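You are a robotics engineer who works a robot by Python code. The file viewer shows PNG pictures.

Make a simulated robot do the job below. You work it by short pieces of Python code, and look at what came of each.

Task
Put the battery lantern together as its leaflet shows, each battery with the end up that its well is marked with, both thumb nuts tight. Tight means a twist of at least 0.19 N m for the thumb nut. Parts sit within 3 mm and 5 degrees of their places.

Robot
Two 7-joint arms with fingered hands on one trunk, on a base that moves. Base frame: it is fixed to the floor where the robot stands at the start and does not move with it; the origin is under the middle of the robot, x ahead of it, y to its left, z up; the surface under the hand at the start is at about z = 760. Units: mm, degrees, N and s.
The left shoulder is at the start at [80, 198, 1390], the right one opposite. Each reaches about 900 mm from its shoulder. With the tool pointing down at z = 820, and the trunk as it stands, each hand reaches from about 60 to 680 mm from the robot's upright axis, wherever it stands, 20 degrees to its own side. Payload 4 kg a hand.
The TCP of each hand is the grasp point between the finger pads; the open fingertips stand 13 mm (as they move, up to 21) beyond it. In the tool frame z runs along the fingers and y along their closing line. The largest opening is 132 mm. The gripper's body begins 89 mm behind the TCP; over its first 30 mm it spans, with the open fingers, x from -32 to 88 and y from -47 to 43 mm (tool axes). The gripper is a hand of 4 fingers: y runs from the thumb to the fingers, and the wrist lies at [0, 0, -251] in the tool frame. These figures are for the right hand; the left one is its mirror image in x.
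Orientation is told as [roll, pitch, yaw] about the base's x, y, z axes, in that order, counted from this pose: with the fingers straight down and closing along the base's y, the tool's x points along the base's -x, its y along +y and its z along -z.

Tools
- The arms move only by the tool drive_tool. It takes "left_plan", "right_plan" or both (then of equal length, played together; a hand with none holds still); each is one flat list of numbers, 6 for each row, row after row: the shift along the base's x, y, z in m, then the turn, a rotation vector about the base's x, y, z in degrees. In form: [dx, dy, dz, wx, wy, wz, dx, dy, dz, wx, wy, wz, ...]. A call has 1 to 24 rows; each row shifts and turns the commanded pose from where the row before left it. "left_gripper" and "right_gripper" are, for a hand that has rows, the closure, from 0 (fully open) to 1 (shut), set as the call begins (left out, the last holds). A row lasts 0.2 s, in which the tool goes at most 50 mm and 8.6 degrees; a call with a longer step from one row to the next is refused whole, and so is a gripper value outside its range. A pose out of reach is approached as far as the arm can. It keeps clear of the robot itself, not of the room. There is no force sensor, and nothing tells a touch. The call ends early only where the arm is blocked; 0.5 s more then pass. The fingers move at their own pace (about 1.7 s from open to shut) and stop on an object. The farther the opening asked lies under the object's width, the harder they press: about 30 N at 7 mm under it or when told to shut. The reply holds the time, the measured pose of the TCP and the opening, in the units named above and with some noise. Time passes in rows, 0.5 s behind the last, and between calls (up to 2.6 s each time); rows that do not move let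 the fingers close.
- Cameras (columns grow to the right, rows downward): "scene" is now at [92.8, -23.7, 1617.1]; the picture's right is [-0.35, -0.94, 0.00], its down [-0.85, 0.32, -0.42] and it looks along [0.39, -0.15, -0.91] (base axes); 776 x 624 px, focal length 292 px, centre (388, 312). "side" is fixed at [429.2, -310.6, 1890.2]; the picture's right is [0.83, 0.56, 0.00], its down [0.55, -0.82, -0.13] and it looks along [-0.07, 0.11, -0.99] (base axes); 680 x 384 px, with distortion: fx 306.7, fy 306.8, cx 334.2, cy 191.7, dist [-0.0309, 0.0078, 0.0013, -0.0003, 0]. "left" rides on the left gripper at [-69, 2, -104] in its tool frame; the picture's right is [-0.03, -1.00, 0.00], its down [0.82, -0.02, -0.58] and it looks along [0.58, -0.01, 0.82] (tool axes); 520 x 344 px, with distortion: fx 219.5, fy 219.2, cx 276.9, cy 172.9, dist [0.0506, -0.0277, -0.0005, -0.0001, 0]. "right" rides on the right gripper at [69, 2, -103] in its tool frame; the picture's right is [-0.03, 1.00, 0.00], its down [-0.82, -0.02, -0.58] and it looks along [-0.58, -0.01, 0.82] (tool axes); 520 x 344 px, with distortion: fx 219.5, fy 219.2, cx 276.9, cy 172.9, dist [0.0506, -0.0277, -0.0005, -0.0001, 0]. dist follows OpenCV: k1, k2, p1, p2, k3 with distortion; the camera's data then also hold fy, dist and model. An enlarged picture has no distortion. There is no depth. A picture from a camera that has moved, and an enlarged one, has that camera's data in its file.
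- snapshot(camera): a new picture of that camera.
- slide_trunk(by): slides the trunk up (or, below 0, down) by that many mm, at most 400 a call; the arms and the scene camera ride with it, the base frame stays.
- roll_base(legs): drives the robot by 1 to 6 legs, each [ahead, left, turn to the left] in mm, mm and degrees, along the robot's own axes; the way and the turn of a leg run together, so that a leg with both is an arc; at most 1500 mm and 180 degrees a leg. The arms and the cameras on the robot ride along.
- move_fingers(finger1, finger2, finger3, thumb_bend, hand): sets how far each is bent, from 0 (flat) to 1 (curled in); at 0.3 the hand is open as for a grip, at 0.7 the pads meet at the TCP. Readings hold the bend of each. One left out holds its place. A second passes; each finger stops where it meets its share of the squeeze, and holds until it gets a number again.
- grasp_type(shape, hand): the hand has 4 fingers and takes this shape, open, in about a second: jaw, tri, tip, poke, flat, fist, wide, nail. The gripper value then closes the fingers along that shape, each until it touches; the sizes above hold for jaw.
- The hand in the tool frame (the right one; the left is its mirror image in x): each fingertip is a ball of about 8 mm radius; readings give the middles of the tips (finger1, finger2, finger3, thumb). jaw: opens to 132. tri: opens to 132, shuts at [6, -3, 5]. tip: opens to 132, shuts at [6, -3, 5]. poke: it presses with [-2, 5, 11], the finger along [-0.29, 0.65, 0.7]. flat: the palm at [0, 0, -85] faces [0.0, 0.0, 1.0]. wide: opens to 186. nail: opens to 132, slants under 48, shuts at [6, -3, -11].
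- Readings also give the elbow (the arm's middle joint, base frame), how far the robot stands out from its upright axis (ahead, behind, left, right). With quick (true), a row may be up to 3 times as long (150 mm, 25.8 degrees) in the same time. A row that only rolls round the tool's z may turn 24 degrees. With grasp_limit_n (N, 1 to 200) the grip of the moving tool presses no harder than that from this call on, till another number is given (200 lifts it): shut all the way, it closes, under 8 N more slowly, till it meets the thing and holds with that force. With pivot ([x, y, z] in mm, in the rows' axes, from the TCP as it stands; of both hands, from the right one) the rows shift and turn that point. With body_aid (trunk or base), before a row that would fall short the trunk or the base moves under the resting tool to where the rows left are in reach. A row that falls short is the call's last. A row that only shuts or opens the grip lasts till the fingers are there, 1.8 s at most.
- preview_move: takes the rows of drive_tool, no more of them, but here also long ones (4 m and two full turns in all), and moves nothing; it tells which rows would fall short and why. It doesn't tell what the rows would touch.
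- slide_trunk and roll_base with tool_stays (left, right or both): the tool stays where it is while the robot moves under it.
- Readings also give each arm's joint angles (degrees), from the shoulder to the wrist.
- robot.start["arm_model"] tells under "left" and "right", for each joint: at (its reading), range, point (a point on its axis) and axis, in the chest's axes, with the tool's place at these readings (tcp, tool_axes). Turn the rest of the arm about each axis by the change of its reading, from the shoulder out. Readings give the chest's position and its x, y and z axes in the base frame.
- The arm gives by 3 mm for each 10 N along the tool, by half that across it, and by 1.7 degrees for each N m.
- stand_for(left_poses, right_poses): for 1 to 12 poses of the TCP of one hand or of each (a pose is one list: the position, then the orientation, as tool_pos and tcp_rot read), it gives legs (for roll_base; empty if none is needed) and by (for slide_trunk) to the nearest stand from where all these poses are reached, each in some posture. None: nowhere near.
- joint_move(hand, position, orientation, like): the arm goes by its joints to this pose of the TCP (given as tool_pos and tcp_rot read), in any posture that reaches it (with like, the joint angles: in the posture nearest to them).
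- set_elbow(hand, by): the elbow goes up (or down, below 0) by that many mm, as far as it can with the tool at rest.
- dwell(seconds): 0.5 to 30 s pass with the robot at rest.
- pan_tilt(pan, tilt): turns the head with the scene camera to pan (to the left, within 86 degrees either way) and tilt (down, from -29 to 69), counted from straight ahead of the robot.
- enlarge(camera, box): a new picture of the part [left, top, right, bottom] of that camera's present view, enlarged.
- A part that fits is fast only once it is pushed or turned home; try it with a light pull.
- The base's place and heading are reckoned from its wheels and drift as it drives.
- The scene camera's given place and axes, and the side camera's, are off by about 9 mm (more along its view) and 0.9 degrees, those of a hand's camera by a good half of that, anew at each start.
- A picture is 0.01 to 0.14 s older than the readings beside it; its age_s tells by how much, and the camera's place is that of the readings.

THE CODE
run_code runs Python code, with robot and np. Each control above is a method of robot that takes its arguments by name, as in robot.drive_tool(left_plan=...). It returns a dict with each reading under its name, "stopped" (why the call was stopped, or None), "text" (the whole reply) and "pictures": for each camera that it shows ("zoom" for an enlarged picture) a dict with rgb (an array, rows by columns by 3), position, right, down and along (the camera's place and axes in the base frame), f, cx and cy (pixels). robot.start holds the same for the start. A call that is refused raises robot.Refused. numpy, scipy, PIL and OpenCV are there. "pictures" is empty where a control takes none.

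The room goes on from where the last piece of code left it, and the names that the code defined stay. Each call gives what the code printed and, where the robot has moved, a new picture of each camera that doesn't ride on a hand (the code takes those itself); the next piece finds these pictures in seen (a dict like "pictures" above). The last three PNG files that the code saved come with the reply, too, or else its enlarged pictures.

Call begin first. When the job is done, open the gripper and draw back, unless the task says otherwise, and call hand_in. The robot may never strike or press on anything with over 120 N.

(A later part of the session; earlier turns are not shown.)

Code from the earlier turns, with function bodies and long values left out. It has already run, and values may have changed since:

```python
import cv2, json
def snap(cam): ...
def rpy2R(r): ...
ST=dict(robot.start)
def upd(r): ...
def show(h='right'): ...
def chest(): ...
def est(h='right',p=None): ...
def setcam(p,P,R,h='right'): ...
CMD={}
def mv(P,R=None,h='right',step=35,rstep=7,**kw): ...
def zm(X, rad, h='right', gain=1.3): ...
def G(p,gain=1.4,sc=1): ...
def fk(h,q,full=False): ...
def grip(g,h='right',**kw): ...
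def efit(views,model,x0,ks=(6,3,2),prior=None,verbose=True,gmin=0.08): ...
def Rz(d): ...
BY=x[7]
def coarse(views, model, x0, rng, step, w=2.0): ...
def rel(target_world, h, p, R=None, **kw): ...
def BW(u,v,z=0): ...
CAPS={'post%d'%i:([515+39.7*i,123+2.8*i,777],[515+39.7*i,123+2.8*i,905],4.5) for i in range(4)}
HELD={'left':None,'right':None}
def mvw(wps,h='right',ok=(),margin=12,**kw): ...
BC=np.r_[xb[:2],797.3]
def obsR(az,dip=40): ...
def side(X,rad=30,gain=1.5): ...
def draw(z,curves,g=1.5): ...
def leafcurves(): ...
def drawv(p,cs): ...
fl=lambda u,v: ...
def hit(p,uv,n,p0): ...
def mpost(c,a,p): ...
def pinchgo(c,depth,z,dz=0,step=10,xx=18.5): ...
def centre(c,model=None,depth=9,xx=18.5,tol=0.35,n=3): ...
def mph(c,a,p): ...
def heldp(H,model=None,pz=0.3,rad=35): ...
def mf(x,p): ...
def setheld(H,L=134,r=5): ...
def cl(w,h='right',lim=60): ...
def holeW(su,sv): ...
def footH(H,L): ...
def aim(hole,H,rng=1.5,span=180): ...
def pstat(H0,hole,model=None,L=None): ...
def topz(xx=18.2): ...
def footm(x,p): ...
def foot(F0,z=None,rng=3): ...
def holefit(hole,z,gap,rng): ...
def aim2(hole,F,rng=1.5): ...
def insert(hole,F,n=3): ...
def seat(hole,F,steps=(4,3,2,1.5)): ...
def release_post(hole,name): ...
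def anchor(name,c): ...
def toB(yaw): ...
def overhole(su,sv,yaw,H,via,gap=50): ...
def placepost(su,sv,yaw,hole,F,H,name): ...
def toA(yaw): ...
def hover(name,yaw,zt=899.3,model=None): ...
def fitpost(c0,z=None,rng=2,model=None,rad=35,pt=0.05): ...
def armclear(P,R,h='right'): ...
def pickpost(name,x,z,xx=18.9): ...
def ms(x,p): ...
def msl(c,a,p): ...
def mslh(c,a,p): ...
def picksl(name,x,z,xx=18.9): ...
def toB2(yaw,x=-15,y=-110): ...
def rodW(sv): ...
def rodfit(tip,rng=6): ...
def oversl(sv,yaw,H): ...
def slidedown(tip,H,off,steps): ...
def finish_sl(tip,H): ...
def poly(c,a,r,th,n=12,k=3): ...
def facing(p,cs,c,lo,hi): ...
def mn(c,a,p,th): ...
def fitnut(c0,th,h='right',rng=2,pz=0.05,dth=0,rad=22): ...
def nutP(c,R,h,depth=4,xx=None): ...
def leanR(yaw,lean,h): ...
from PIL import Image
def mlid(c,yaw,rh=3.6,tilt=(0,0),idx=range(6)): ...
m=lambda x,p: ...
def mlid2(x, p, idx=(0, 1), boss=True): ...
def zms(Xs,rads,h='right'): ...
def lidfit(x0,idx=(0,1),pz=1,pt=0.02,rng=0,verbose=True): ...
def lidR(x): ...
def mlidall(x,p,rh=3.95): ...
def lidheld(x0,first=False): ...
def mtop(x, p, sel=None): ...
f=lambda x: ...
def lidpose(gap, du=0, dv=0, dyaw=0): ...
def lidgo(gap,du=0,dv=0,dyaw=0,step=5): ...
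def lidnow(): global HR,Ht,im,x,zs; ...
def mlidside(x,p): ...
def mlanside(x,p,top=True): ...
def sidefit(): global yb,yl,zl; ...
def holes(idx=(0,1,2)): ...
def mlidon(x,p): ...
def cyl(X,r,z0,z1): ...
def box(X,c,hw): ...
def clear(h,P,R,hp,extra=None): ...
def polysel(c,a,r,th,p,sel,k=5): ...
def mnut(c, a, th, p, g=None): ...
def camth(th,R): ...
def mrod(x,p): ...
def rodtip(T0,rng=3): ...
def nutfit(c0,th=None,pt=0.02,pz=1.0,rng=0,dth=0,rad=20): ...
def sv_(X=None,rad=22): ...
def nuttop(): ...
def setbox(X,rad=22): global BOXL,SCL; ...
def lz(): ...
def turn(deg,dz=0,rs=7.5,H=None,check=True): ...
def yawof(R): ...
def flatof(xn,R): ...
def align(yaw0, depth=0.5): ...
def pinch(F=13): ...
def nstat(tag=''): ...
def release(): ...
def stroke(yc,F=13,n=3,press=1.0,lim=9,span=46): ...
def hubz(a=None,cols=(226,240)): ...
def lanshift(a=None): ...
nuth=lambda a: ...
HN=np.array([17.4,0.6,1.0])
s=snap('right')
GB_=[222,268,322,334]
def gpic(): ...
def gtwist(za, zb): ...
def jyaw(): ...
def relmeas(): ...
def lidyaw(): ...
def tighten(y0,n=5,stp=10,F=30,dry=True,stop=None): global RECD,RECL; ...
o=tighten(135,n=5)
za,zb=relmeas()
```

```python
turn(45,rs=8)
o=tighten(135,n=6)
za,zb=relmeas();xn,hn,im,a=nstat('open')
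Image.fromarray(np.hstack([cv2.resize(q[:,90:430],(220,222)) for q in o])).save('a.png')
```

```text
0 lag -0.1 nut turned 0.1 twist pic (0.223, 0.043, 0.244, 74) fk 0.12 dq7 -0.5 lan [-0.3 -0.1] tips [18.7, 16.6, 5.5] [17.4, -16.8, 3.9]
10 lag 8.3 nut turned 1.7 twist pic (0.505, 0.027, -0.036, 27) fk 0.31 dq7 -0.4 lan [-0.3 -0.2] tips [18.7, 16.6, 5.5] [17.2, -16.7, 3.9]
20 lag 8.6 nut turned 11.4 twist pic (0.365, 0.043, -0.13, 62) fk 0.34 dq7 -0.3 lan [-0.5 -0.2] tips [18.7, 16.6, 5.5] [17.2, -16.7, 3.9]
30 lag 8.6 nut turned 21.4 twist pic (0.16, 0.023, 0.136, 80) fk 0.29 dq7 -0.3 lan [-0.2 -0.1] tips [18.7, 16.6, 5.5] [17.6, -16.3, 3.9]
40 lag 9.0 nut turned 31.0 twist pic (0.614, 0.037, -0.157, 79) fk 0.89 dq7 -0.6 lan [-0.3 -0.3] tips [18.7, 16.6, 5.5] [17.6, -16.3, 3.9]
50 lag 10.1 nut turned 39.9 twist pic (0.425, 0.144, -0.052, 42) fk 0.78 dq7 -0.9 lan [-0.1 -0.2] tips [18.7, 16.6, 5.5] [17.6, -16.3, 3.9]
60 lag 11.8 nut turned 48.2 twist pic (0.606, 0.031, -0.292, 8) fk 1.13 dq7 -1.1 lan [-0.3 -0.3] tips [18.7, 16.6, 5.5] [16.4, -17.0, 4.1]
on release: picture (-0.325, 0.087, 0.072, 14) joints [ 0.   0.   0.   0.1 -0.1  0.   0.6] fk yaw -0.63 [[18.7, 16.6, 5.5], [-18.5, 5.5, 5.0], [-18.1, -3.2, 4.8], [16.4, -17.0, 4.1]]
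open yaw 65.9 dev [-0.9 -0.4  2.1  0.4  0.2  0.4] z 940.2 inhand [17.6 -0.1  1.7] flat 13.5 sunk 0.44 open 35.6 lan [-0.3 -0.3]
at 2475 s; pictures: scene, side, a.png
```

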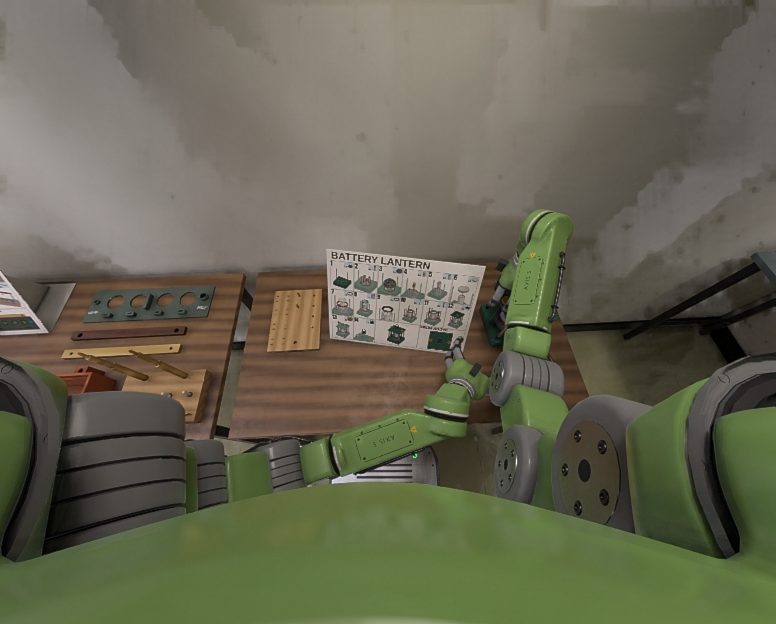

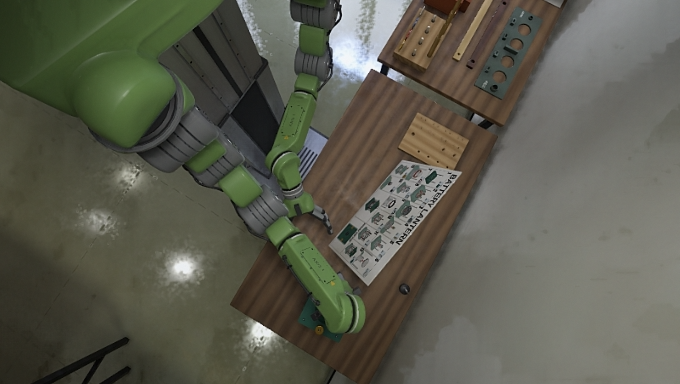

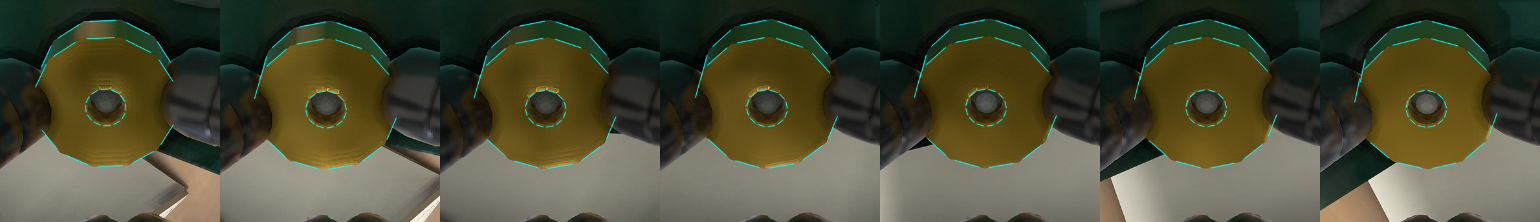

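```python
turn(70,rs=8)
o=tighten(139,n=5,stp=9)
za,zb=relmeas();xn,hn,im,a=nstat('open')
Image.fromarray(np.hstack([cv2.resize(q[:,90:430],(220,222)) for q in o])).save('a.png')
```

```text
0 lag 0.3 nut turned -0.3 twist pic (0.137, 0.076, 0.27, 35) fk 0.29 dq7 -0.7 lan [-0.   0.1] tips [18.4, 17.8, 3.6] [19.2, -17.2, 3.7]
9 lag 17.1 nut turned -8.1 twist pic (-0.068, 0.152, -0.021, 69) fk 0.09 dq7 -0.1 lan [-0.4 -0.5] tips [17.3, 17.6, 3.9] [19.1, -16.0, 4.0]
18 lag 17.5 nut turned 0.5 twist pic (0.086, 0.072, -0.318, 40) fk 0.1 dq7 0.0 lan [-0.5 -2.3] tips [17.3, 17.6, 3.9] [17.9, -15.8, 4.3]
27 lag 33.5 nut turned -6.5 twist pic (-0.078, 0.228, -0.245, 41) fk 0.08 dq7 -0.2 lan [ -8.  -10.4] tips [18.0, 2.6, -0.4] [18.4, -5.3, -0.5]
on release: picture (0.329, 0.255, 0.408, 45) joints [ 0.   0.1 -0.1 -0.4  0.1  0.4 -0.2] fk yaw 0.04 [[18.0, 2.6, -0.4], [-17.4, 3.5, 4.5], [-18.6, -2.8, 2.9], [18.4, -5.3, -0.5]]
open yaw 111.8 dev [-1.  -0.5  1.6  0.3  0.3  0.2] z 942.1 inhand [17.   1.3 -1.1] flat -1.8 sunk None open 36.0 lan [-0.5 39.7]
at 2497 s; pictures: scene, side, a.png
```

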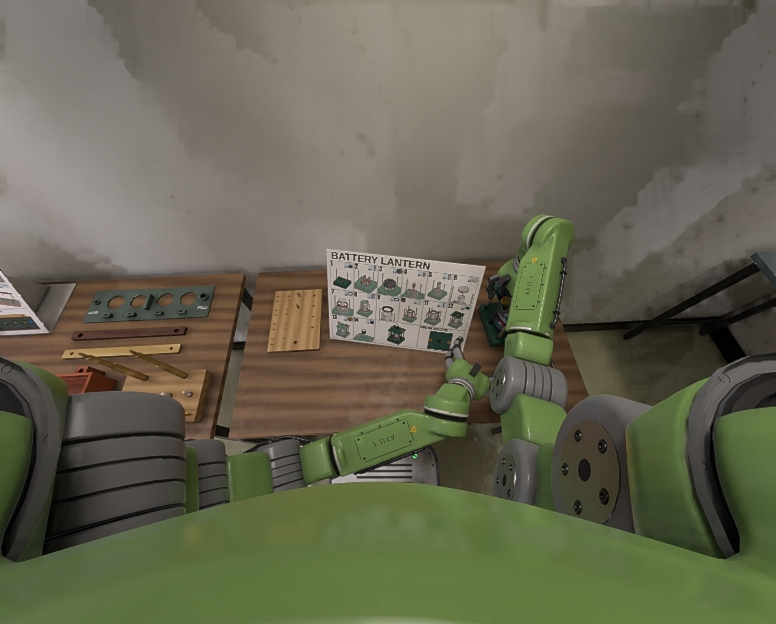

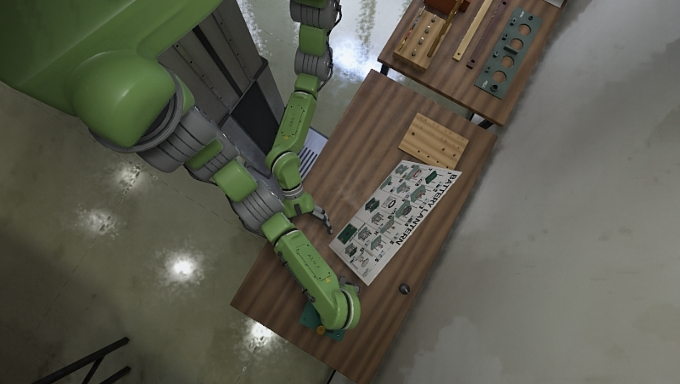

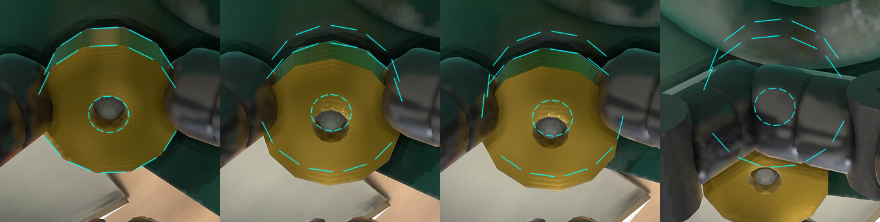

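```python
a=lz();print(lanshift(a))
mv(CMD['right'][0]+[0,0,40],step=10);upd(robot.dwell(seconds=0.7));CMD['right']=est()
a2=lz();print(lanshift(a2))
b=side(BW(0,0,70),110)
s=zm(BW(0,0,127),300)
Image.fromarray(np.hstack([np.clip(a*1.5,0,255).astype(np.uint8)[:344],np.clip(a2*1.5,0,255).astype(np.uint8)[:344]])).save('a.png')
Image.fromarray(cv2.resize(b,(1040,688))).save('b.png')
Image.fromarray(cv2.resize(draw(s,mlidon(np.r_[BW(0,0,127.3),BY,0,0],s)),(1040,688))).save('c.png')
```

```text
[-0.5 39.7]
[-0.5 -3.3]
at 2498 s; pictures: scene, side, a.png, b.png, c.png
```

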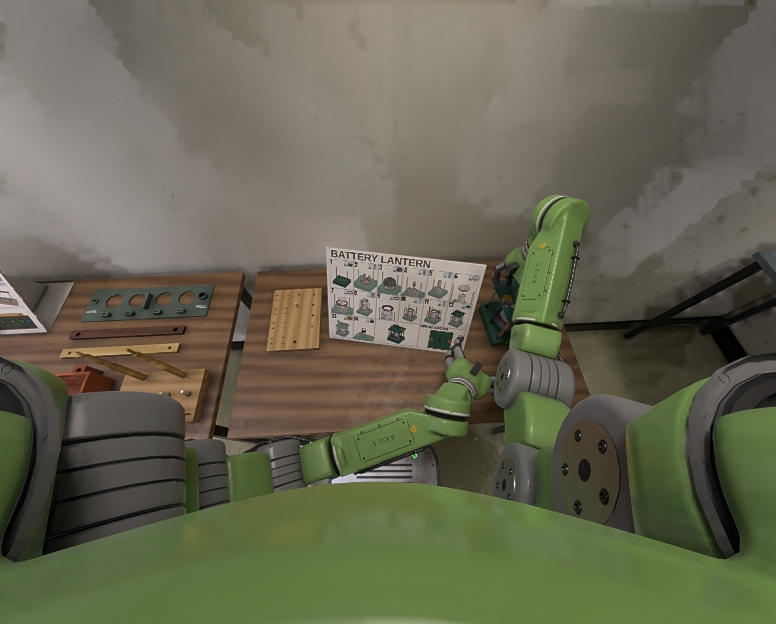

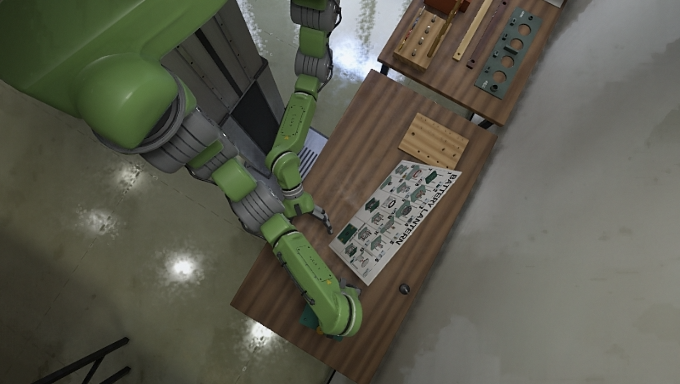

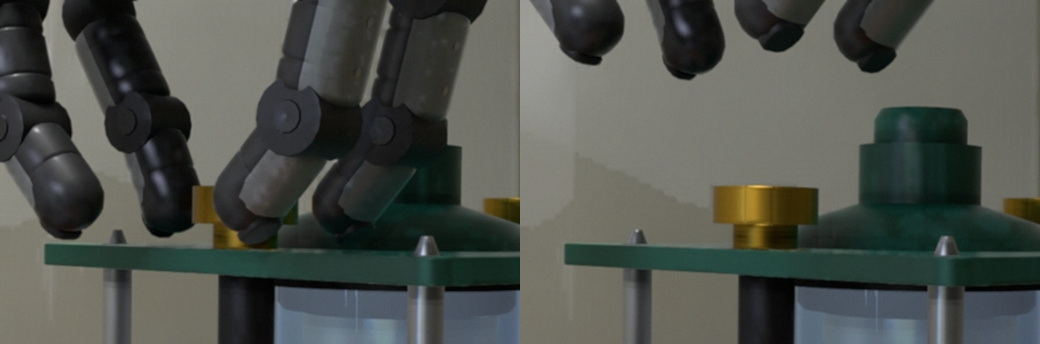

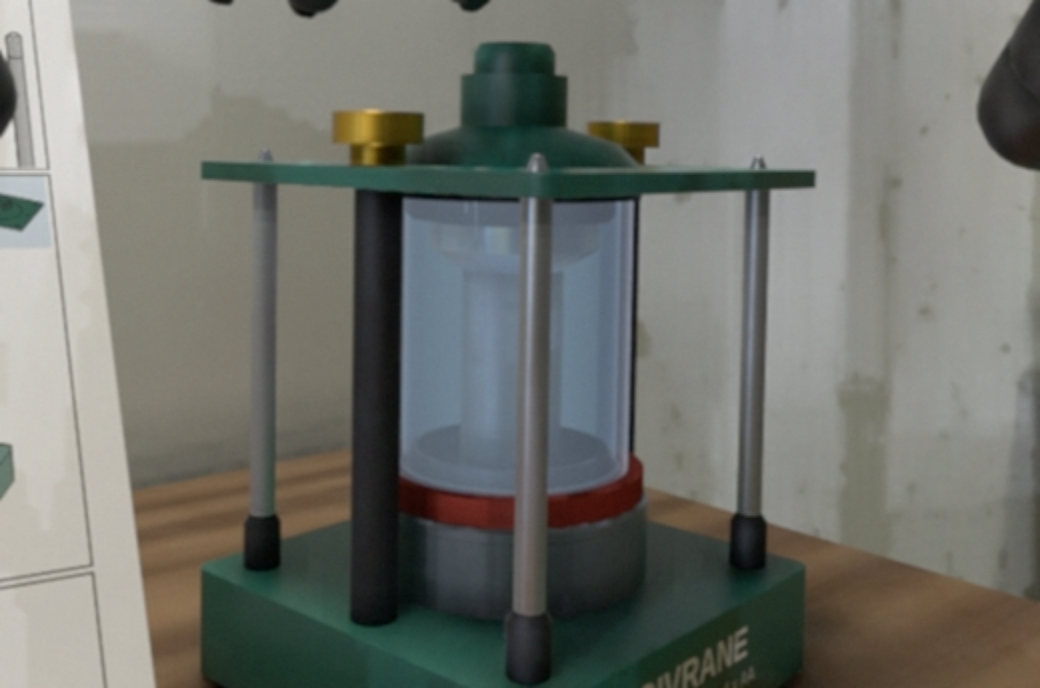

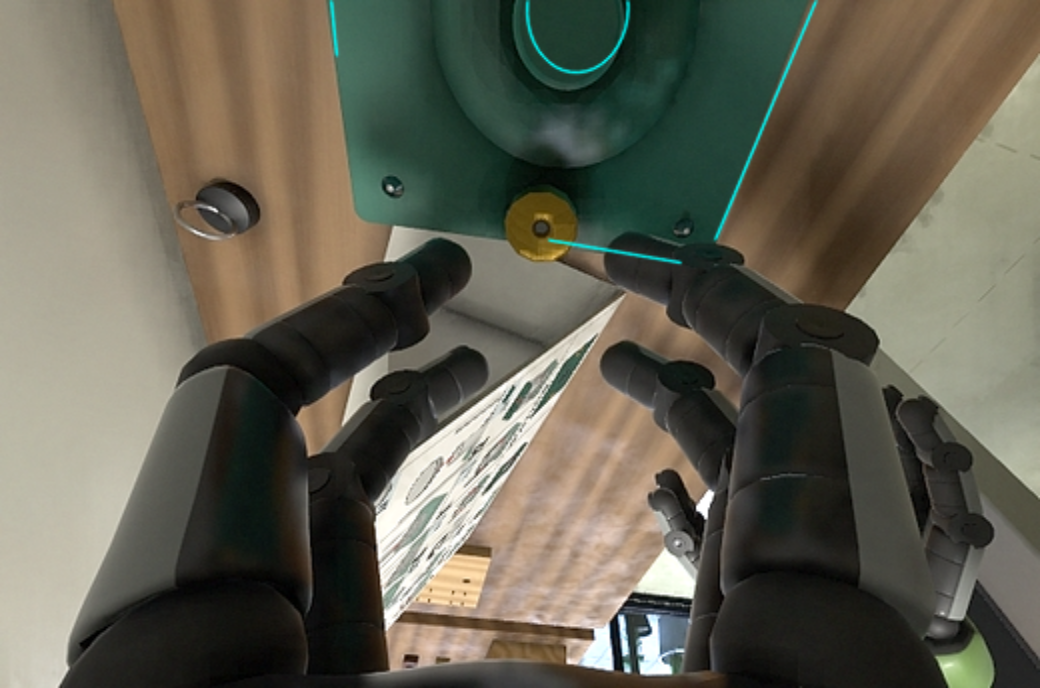

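```python
xn2,zn,im2=nutfit(BW(0,57.65,143.3),rng=5,dth=14,pz=1);print(xn2, xn2[3]%30)
w=[(CMD['right'][0]+[0,-30,18],None),(BW(0,0,200),rpy2R([0,0,BY]))];cl(w);mvw(w,step=15);upd(robot.dwell(seconds=0.7))
zz=zm(BW(-10,0,127),100);xl=coarse([zz],mlidon,np.r_[BW(0,0,127.3),BY,0,0],{0:4,1:4,3:4},1.0);xl=efit([zz],mlidon,xl,ks=(6,4,2),prior=[9,9,9,9,.05,.05])
Image.fromarray(cv2.resize(draw(zz,mlidon(xl,zz)),(1040,688))).save('a.png');Image.fromarray(im2).save('b.png');print(BC,BY)
```

```text
[ 538.9 -439.9  940.1  -69.1   -0.     0. ] 20.898111632816608
every row is in reach {'leaflet': 28, 'lp_nl': 50, 'lp_fl': 50, 'slv+1': 48, 'nutA': 50, 'rod+1': 33, 'rod-1': 55, 'lan': 52, 'lid': 46, 'boss': 17, 'dome': 42}
fit [ 550.72 -495.79  923.66   11.06   -0.     -0.02] med 0.22 ok 0.98
[ 549.1 -499.   796.5] 9.05
at 2503 s; pictures: scene, side, a.png, b.png
```

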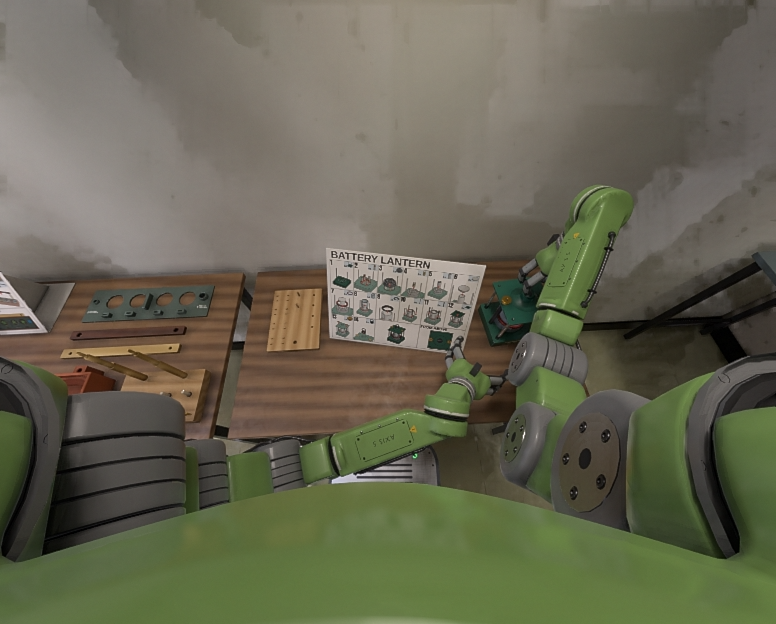

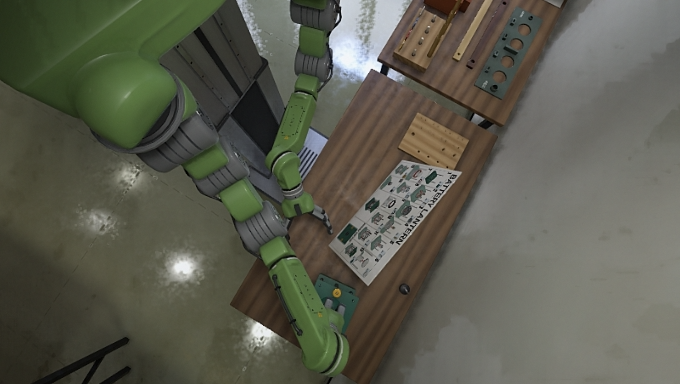

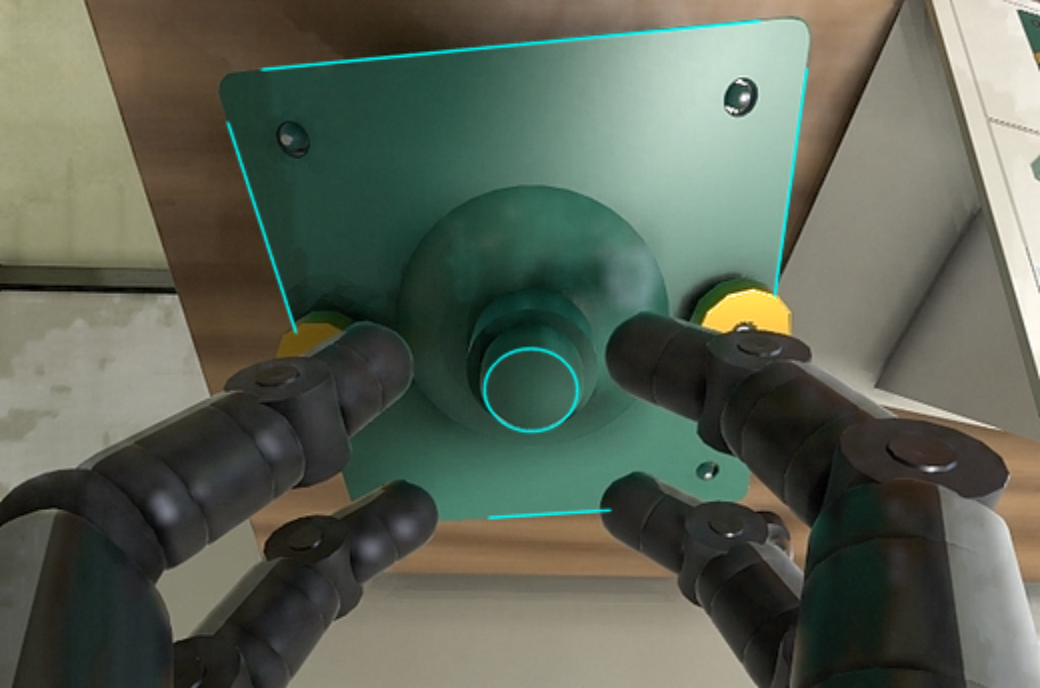

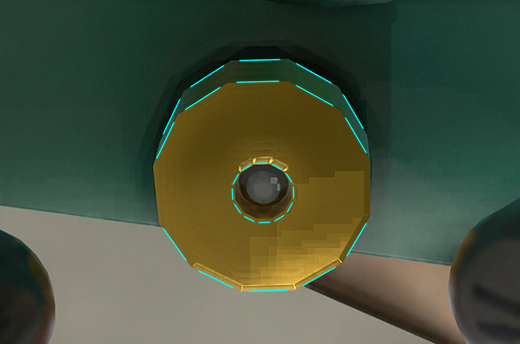

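```python
BCo,BYo=BC.copy(),BY
BC=np.array([xl[0]-0.9,xl[1],796.5]);BY=xl[3]
for k in list(CAPS):
    if k.startswith(('lp','slv','nutA')):
        a_,b_,r_=CAPS[k];f_=lambda X:BC+Rz(BY-BYo)@(X-BCo);CAPS[k]=(f_(a_),f_(b_),r_)
CAPS['nutB']=(BW(0,57.65,132),BW(0,57.65,133),13)
T=BW(0,-57.65,140.7);Rs=rpy2R([0,0,BY-50]);HELD['right']=None
w=[(T+[0,0,55]-Rs@HN,Rs),(T+[0,0,20]-Rs@HN,Rs)];cl(w);mvw(w,step=12,margin=3,ok=('nutA','rod'));upd(robot.dwell(seconds=0.7))
xn,zn,im=nutfit(BW(0,-57.65,143.3),rng=3,dth=14);print(xn,zn['R'].T@(xn[:3]-zn['P']))
rel(xn[:3]-zn['R']@HN,'right',zn,step=4);upd(robot.dwell(seconds=0.5))
w=[((395,-325,930),obsR(-52,38))];cl(w,'left');mvw(w,'left',step=15);upd(robot.dwell(seconds=0.7))
setbox(T+[0,0,6]);A0=lz().astype(np.float32)
s=snap('right');Image.fromarray(cv2.resize(G(s,1.3),(1040,688))).save('a.png');Image.fromarray(np.clip(A0*1.5,0,255).astype(np.uint8)).save('b.png')
```

```text
every row is in reach {'lp_fr': 19, 'lp_nr': 36, 'slv-1': 30, 'nutA': 13, 'nutB': 53, 'rod+1': 59, 'rod-1': 19, 'lan': 27, 'lid': 20, 'boss': 18, 'dome': 19}
[ 562.  -553.2  940.   127.2    0.     0. ] [16.5  0.  16.9]
every row is in reach {}
at 2510 s; pictures: scene, side, a.png, b.png
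```

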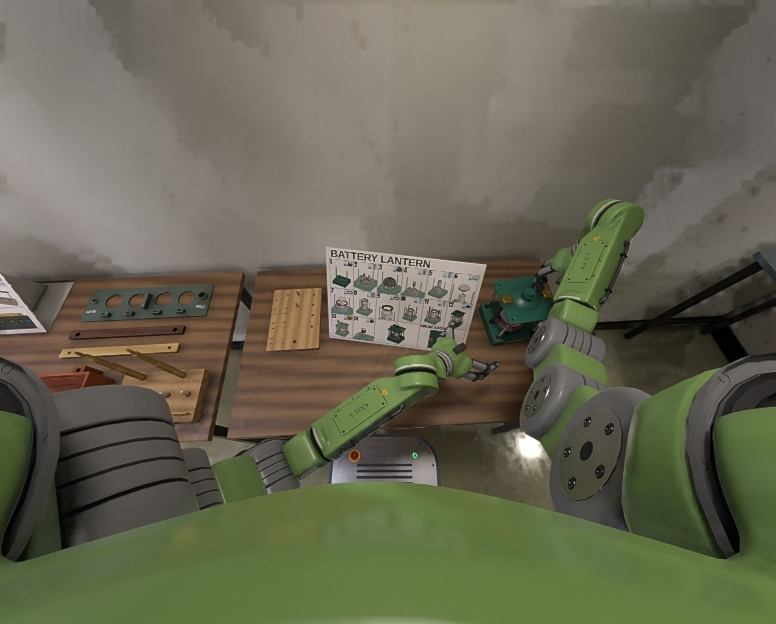

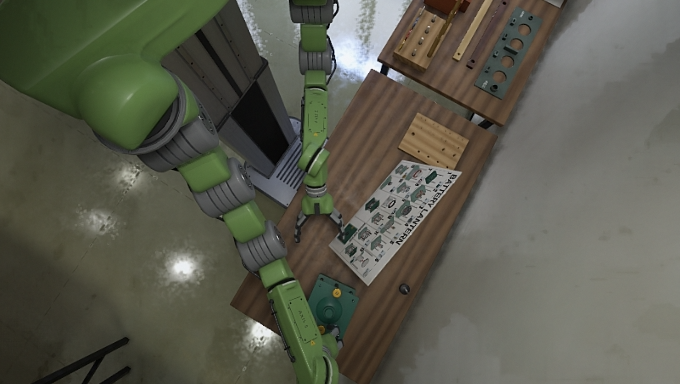

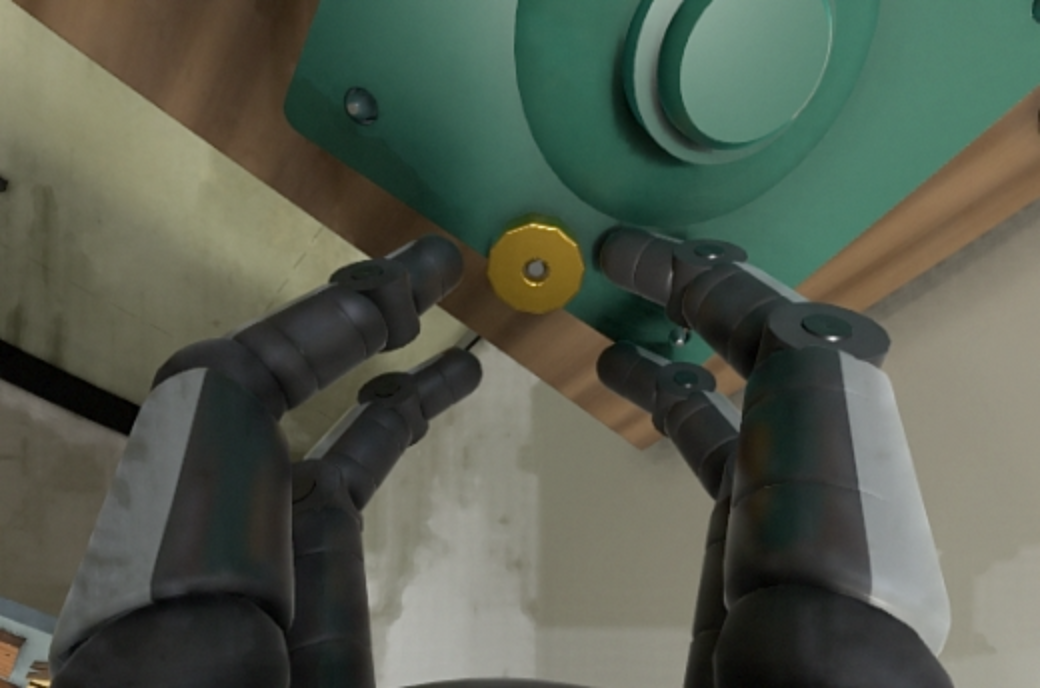

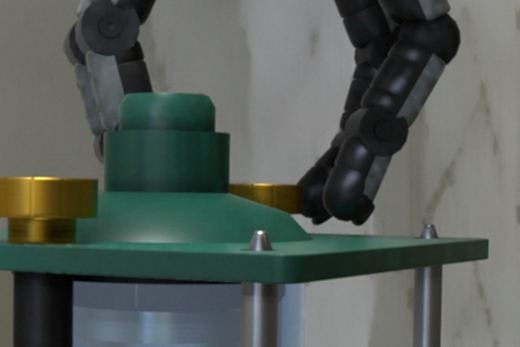

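```python
REG=((228,300,228,292),(222,290,405,500))
HN=np.array([17.4,0.6,0.6])
def tight2(y0,ang,F=30,stp=5,laglim=13):
    xn=align(y0);a0=xn[3]
    grip(1.0,grasp_limit_n=7);upd(robot.dwell(seconds=0.5));grip(1.0,grasp_limit_n=F);upd(robot.dwell(seconds=0.7))
    l0=lanshift();acc=None;tot=0;hn=HN;o=[]
    for i in range(int(ang/stp)+1):
        if i:turn(-stp,rs=5);tot+=stp
        P,R=est();xn,zn,im=nutfit(P+R@hn,pt=0.02,dth=14,rng=2,pz=0.3);fl=flatof(xn,zn['R']);hn=zn['R'].T@(xn[:3]-zn['P'])
        acc=fl if acc is None else acc+((fl-acc+10)%30-10)
        if not i:hn0=hn
        l=lanshift();o.append(cv2.resize(im[:,90:430],(170,172)))
        print(tot,'lag',round(acc,1),'turned',round(tot-acc,1),'inhand',hn,'lan',l,'tips',ST['right_fingertips'][0],ST['right_fingertips'][3])
        if np.abs(l-l0).max()>1.2 or abs(hn[0]-hn0[0])>1.2 or acc>laglim:print('slip');break
    za,zb=relmeas();xn,hn,im,a=nstat('open');print('flat angle on lantern',round((xn[3]-BY)%30,1))
    Image.fromarray(np.hstack(o[-9:])).save('a.png');Image.fromarray(np.hstack([za['rgb'],zb['rgb']])).save('b.png')
tight2(-50,45)
```

```text
0 lag -0.3 turned 0.3 inhand [17.3  0.7  0.4] lan [-0.1 -0.1] tips [18.3, 17.5, 5.9] [19.3, -16.5, 4.0]
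5 lag 3.5 turned 1.5 inhand [17.1  0.7  0.3] lan [-0.2 -0.1] tips [18.3, 17.5, 5.9] [17.6, -16.0, 4.6]
10 lag 4.7 turned 5.3 inhand [17.   0.6  0.3] lan [-0.1 -0. ] tips [18.3, 17.5, 5.9] [18.2, -15.3, 5.0]
15 lag 1.4 turned 13.6 inhand [17.2  0.6  0.3] lan [0.  0.1] tips [18.3, 17.5, 5.9] [18.2, -15.3, 5.0]
20 lag 5.7 turned 14.3 inhand [17.2  0.7  0.6] lan [0.2 0.1] tips [18.3, 17.5, 5.9] [18.2, -15.3, 5.0]
25 lag 5.8 turned 19.2 inhand [16.9  0.7  0.6] lan [-0.2 -0.1] tips [18.3, 17.5, 5.9] [18.2, -15.3, 5.0]
30 lag 6.7 turned 23.3 inhand [17.   0.5  0.6] lan [-0.1 -0. ] tips [18.3, 17.5, 5.9] [18.2, -17.2, 5.0]
35 lag 6.5 turned 28.5 inhand [17.   0.5  0.6] lan [-0.3 -0.1] tips [18.3, 17.5, 5.9] [18.2, -17.2, 5.0]
40 lag 6.9 turned 33.1 inhand [16.9  0.6  0.5] lan [-0.1  0. ] tips [18.3, 17.5, 5.9] [18.2, -17.2, 5.0]
45 lag 6.9 turned 38.1 inhand [16.9  0.5  0.5] lan [-0.2 -0.1] tips [18.3, 17.5, 5.9] [18.2, -17.2, 5.0]
on release: picture (-0.331, 0.052, -0.062, 73) joints [0.  0.1 0.1 0.  0.  0.1 0.3] fk yaw -0.35 [[18.3, 17.5, 5.9], [-17.7, 4.7, 2.6], [-18.2, -3.3, 3.6], [18.2, -17.2, 5.0]]
open yaw -97.8 dev [ 1.2 -0.  -0.7  0.5 -0.1 -0. ] z 939.8 inhand [16.7 -0.1  1.4] flat -3.2 sunk None open 36.6 lan [-0.1  0. ]
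flat angle on lantern 7.9
at 2523 s; pictures: scene, side, a.png, b.png
```

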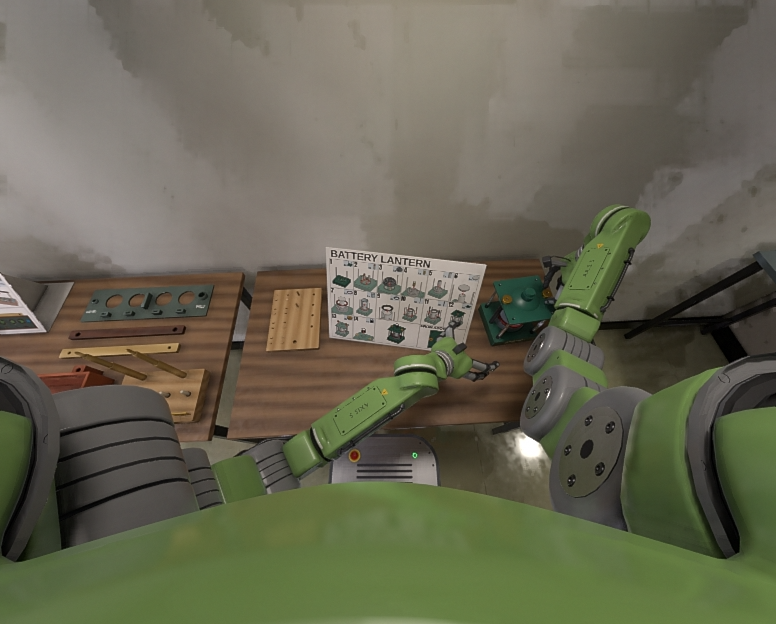

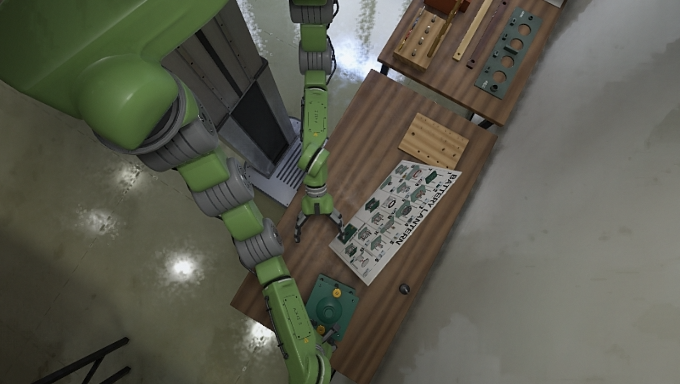

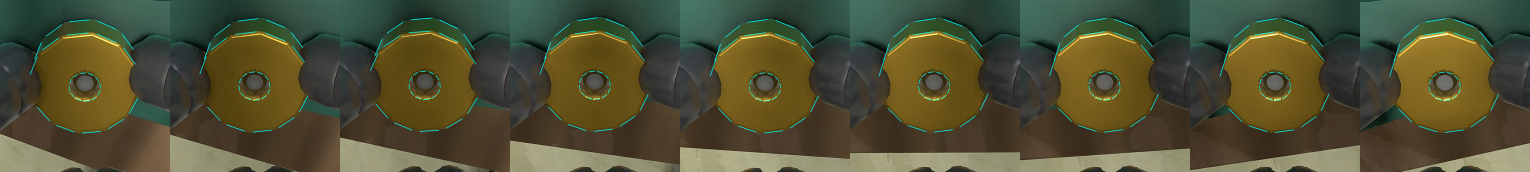

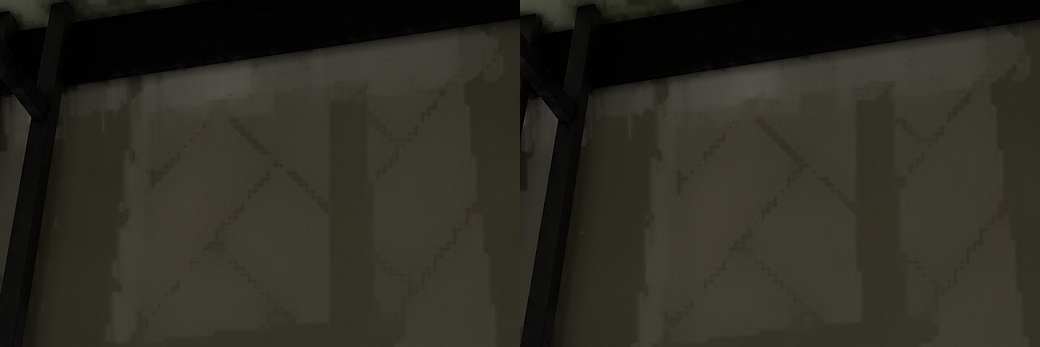

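```python
turn(50,rs=8);tight2(-48,50,laglim=12)
```

```text
0 lag -0.1 turned 0.1 inhand [17.1  0.7 -0.3] lan [-0.1  0.1] tips [17.9, 17.4, 4.0] [17.8, -15.9, 3.5]
5 lag 4.1 turned 0.9 inhand [17.   0.7 -0.3] lan [0.1 0.1] tips [17.9, 17.4, 4.0] [17.8, -15.9, 3.5]
10 lag 7.8 turned 2.2 inhand [16.9  0.8 -0.2] lan [0.  0.1] tips [17.9, 17.4, 4.0] [16.8, -16.4, 4.6]
15 lag 8.7 turned 6.3 inhand [16.9  0.8 -0. ] lan [0.  0.1] tips [17.9, 17.4, 4.0] [16.8, -16.4, 4.6]
20 lag 9.1 turned 10.9 inhand [16.8  0.7 -0.1] lan [0.2 0.2] tips [17.9, 17.4, 4.0] [16.8, -16.4, 4.6]
25 lag 9.6 turned 15.4 inhand [16.5  1.  -0.2] lan [0.2 0.2] tips [17.5, 17.8, 4.6] [18.1, -16.2, 3.5]
30 lag 1.0 turned 29.0 inhand [13.9  0.5 -0.1] lan [0.9 0.7] tips [17.9, 17.0, 3.2] [18.1, -16.2, 3.5]
slip
on release: picture (-0.135, 0.305, 0.229, 53) joints [ 0.1  0.1  0.1 -0.1 -0.2 -0.1  0. ] fk yaw -0.13 [[17.9, 17.0, 3.2], [-18.0, 5.2, 3.9], [-17.9, -2.7, 3.7], [18.1, -16.2, 3.5]]
open yaw -88.8 dev [ 1.2 -0.5 -0.8 -0.   0.5  0.1] z 940.3 inhand [17.6  0.9  0.3] flat -13.8 sunk None open 35.7 lan [-0.5 -0.1]
flat angle on lantern 6.4
at 2536 s; pictures: scene, side, a.png, b.png
```

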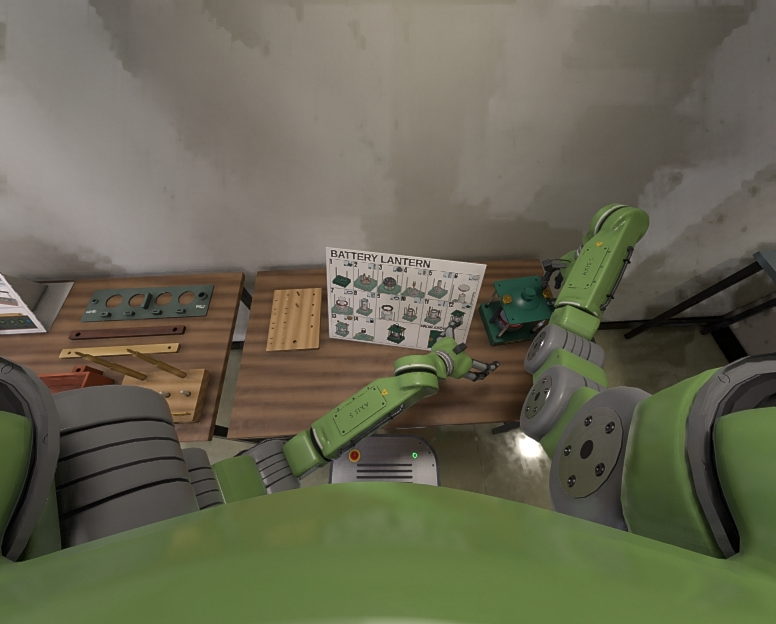

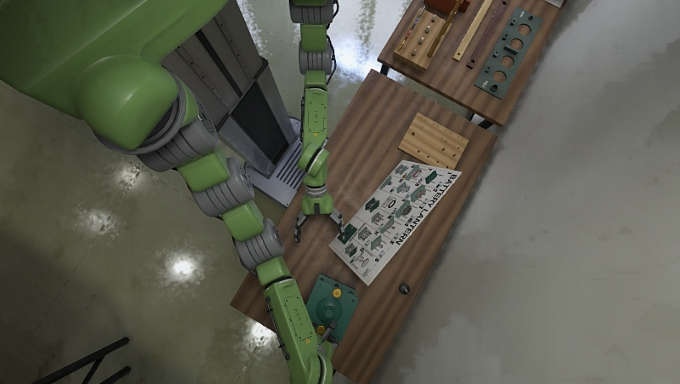

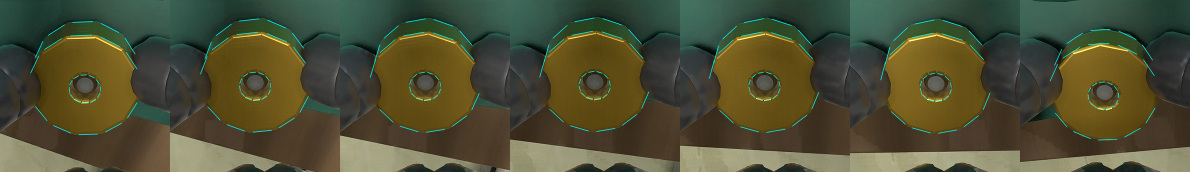

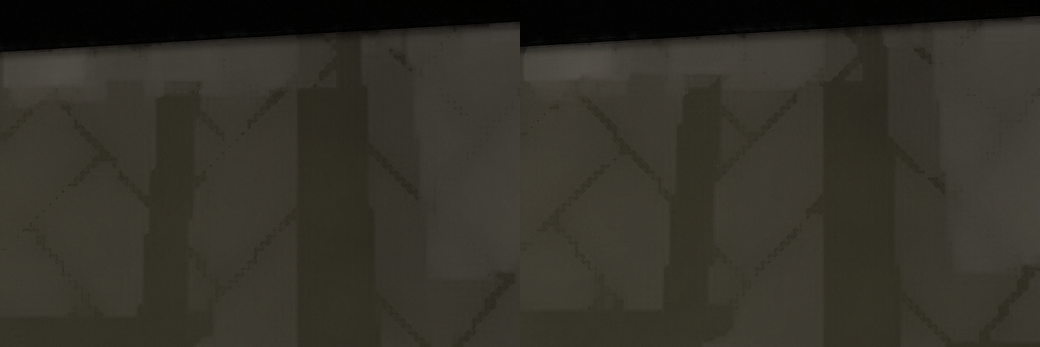

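```python
HN=np.array([18.7,0.6,0.3]);turn(25,rs=8);tight2(-72,35,stp=4,laglim=14)
```

```text
0 lag 0.2 turned -0.2 inhand [18.5  0.6  0.3] lan [-0.4 -0.1] tips [18.1, 18.1, 4.1] [18.0, -16.0, 3.2]
4 lag 3.3 turned 0.7 inhand [18.3  0.5  0.3] lan [-0.6 -0.2] tips [18.1, 18.1, 4.1] [18.0, -16.0, 3.2]
8 lag 6.8 turned 1.2 inhand [18.2  0.6  0.3] lan [-0.5 -0.1] tips [18.1, 18.1, 4.1] [18.0, -16.0, 3.2]
12 lag 14.0 turned -2.0 inhand [18.   0.7  0.3] lan [-0.4 -0. ] tips [18.1, 18.1, 4.1] [17.2, -15.7, 3.9]
slip
on release: picture (-0.541, 0.324, -0.08, 55) joints [ 0.1  0.2 -0.1 -0.2  0.1  0.   0.6] fk yaw -0.67 [[18.1, 18.1, 4.1], [-18.0, 5.2, 4.0], [-17.9, -3.9, 4.1], [17.2, -15.7, 3.9]]
open yaw -84.9 dev [ 1.4 -0.1 -1.1  0.1  0.3  0. ] z 939.9 inhand [18.2  0.5  0.5] flat 12.1 sunk None open 36.2 lan [-0.5 -0.1]
flat angle on lantern 6.1
at 2548 s; pictures: scene, side, a.png, b.png
```

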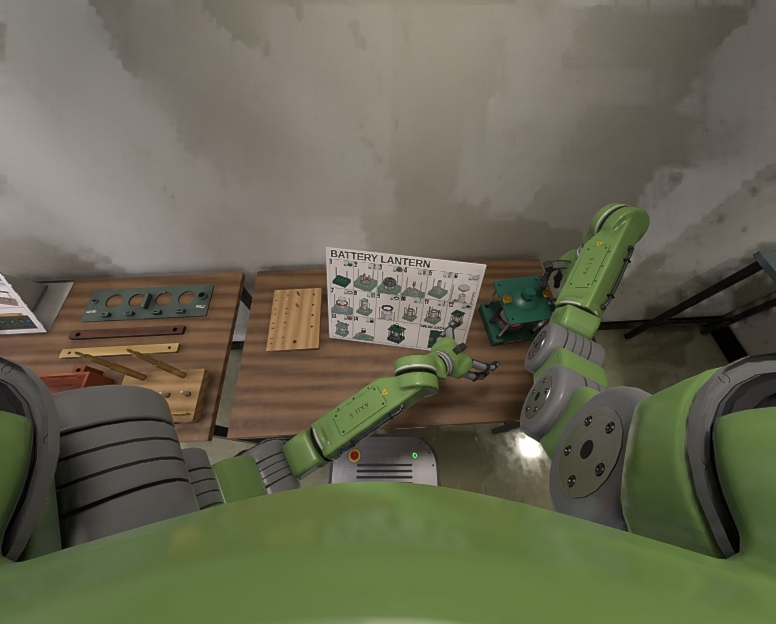

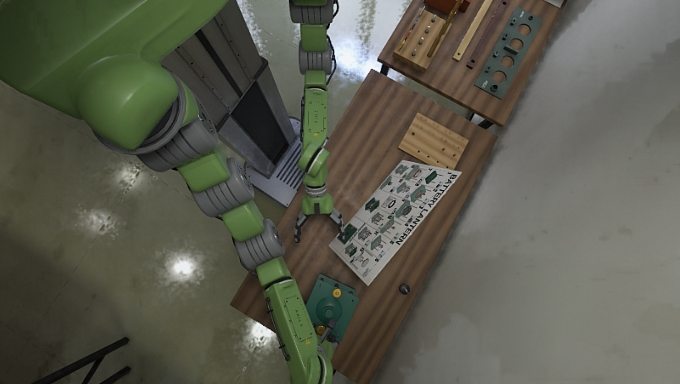

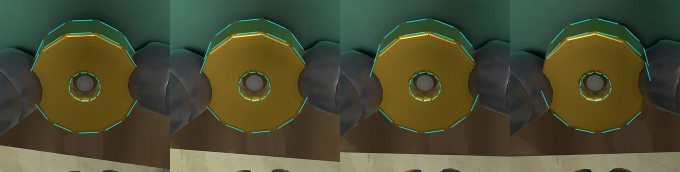

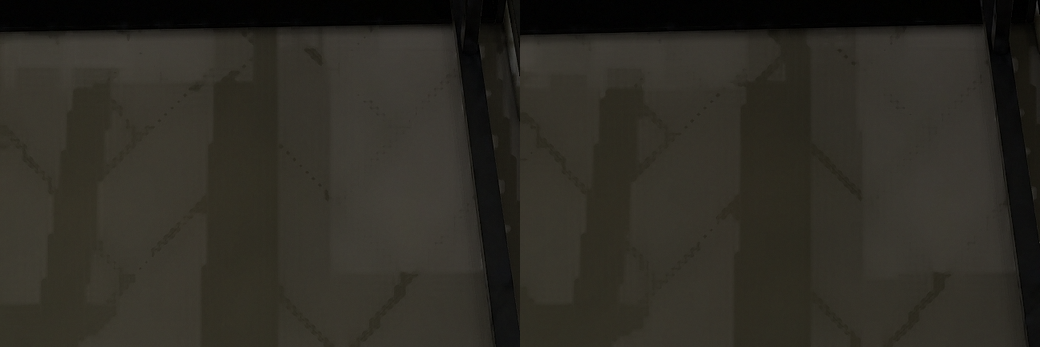

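```python
mv(CMD['right'][0]+[0,0,55],step=12);upd(robot.dwell(seconds=0.5));CMD['right']=est()
T=BW(0,57.65,140.7);Rs=rpy2R([0,0,111])
w=[((365,-345,925),obsR(-38,38))];cl(w,'left');mvw(w,'left',step=15)
w=[(BW(0,0,203),rpy2R([0,0,BY])),(T+[0,0,60]-Rs@HN,Rs),(T+[0,0,20]-Rs@HN,Rs)];cl(w);mvw(w,step=12,margin=3,ok=('nutB','rod'));upd(robot.dwell(seconds=0.7))
xn,zn,im=nutfit(BW(0,57.65,143.3),rng=3,dth=14);print(xn,zn['R'].T@(xn[:3]-zn['P']),(xn[3]-BY)%30)
rel(xn[:3]-zn['R']@HN,'right',zn,step=4);upd(robot.dwell(seconds=0.5))
setbox(T+[0,0,6]);A0=lz().astype(np.float32);REG=((228,300,395,460),(275,335,215,300))
tight2(111,10,stp=3.3,laglim=12)
```

```text
every row is in reach {}
every row is in reach {'leaflet': 15, 'lp_nl': 27, 'lp_fr': 57, 'lp_fl': 26, 'lp_nr': 57, 'slv+1': 29, 'nutA': 42, 'nutB': 12, 'rod+1': 19, 'rod-1': 47, 'lan': 31, 'lid': 19, 'boss': 21, 'dome': 27}
[ 539.2 -439.3  939.6  -69.    -0.     0. ] [18.8  0.6 18.5] 9.926458242849804
0 lag -0.0 turned 0.0 inhand [18.3  1.  -0.9] lan [0.2 0.1] tips [17.1, 18.1, 4.0] [18.0, -16.7, 4.0]
3.3 lag 2.9 turned 0.4 inhand [18.2  0.9 -0.9] lan [0.2 0.2] tips [17.1, 18.1, 4.0] [18.0, -16.7, 4.0]
6.6 lag 5.8 turned 0.8 inhand [18.3  1.  -0.8] lan [-0.1 -0.1] tips [17.1, 18.1, 4.0] [16.8, -15.3, 3.3]
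9.899999999999999 lag 8.4 turned 1.5 inhand [18.1  0.8 -0.7] lan [0.1 0. ] tips [17.1, 18.1, 4.0] [16.8, -15.3, 3.3]
on release: picture (-0.863, 0.282, 0.132, 80) joints [ 0.1 -0.4 -0.1  0.7  0.3 -0.2  1. ] fk yaw -0.92 [[17.1, 18.1, 4.0], [-18.0, 5.3, 6.0], [-18.2, -4.7, 4.6], [16.8, -15.3, 3.3]]
open yaw 100.9 dev [-0.3  0.9  0.9  0.  -0.1 -0.2] z 939.7 inhand [18.9  0.1  0.2] flat 9.7 sunk None open 36.2 lan [-0.  0.]
flat angle on lantern 9.6
at 2570 s; pictures: scene, side, a.png, b.png
```

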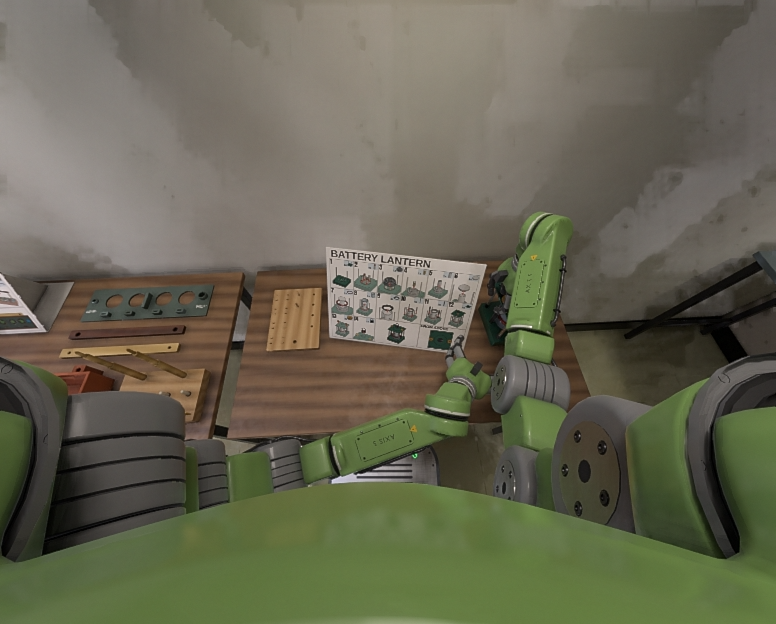

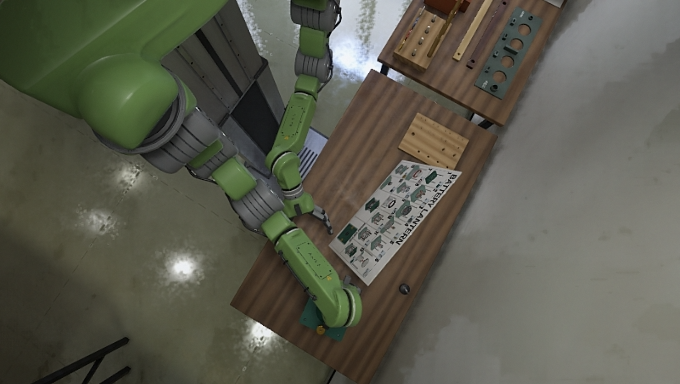

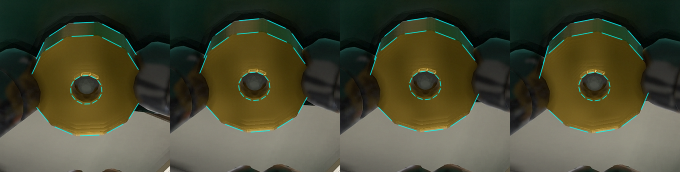

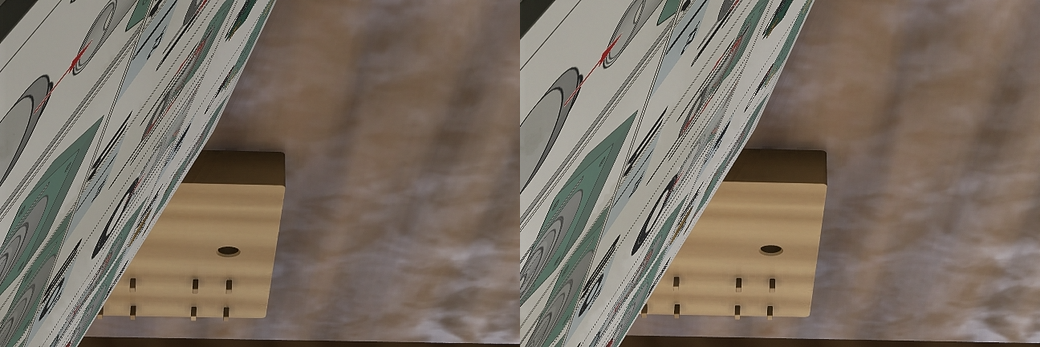

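```python
mv(CMD['right'][0]+[0,0,45],step=12);upd(robot.dwell(seconds=0.5));CMD['right']=est()
KN=np.array([721,-324,780.])
zk=zm(KN+[0,0,10],40);Image.fromarray(cv2.resize(G(zk,1.5),(1040,688))).save('a.png');ZK1=zk
s=snap('scene')
z=robot.enlarge(camera='scene',box=[345,305,465,360])['pictures']['zoom'];Image.fromarray(z['rgb']).save('b.png')
z=robot.enlarge(camera='side',box=[375,270,440,307])['pictures']['zoom'];Image.fromarray(z['rgb']).save('c.png');ZKS=z
```

```text
at 2571 s; pictures: scene, side, a.png, b.png, c.png
```

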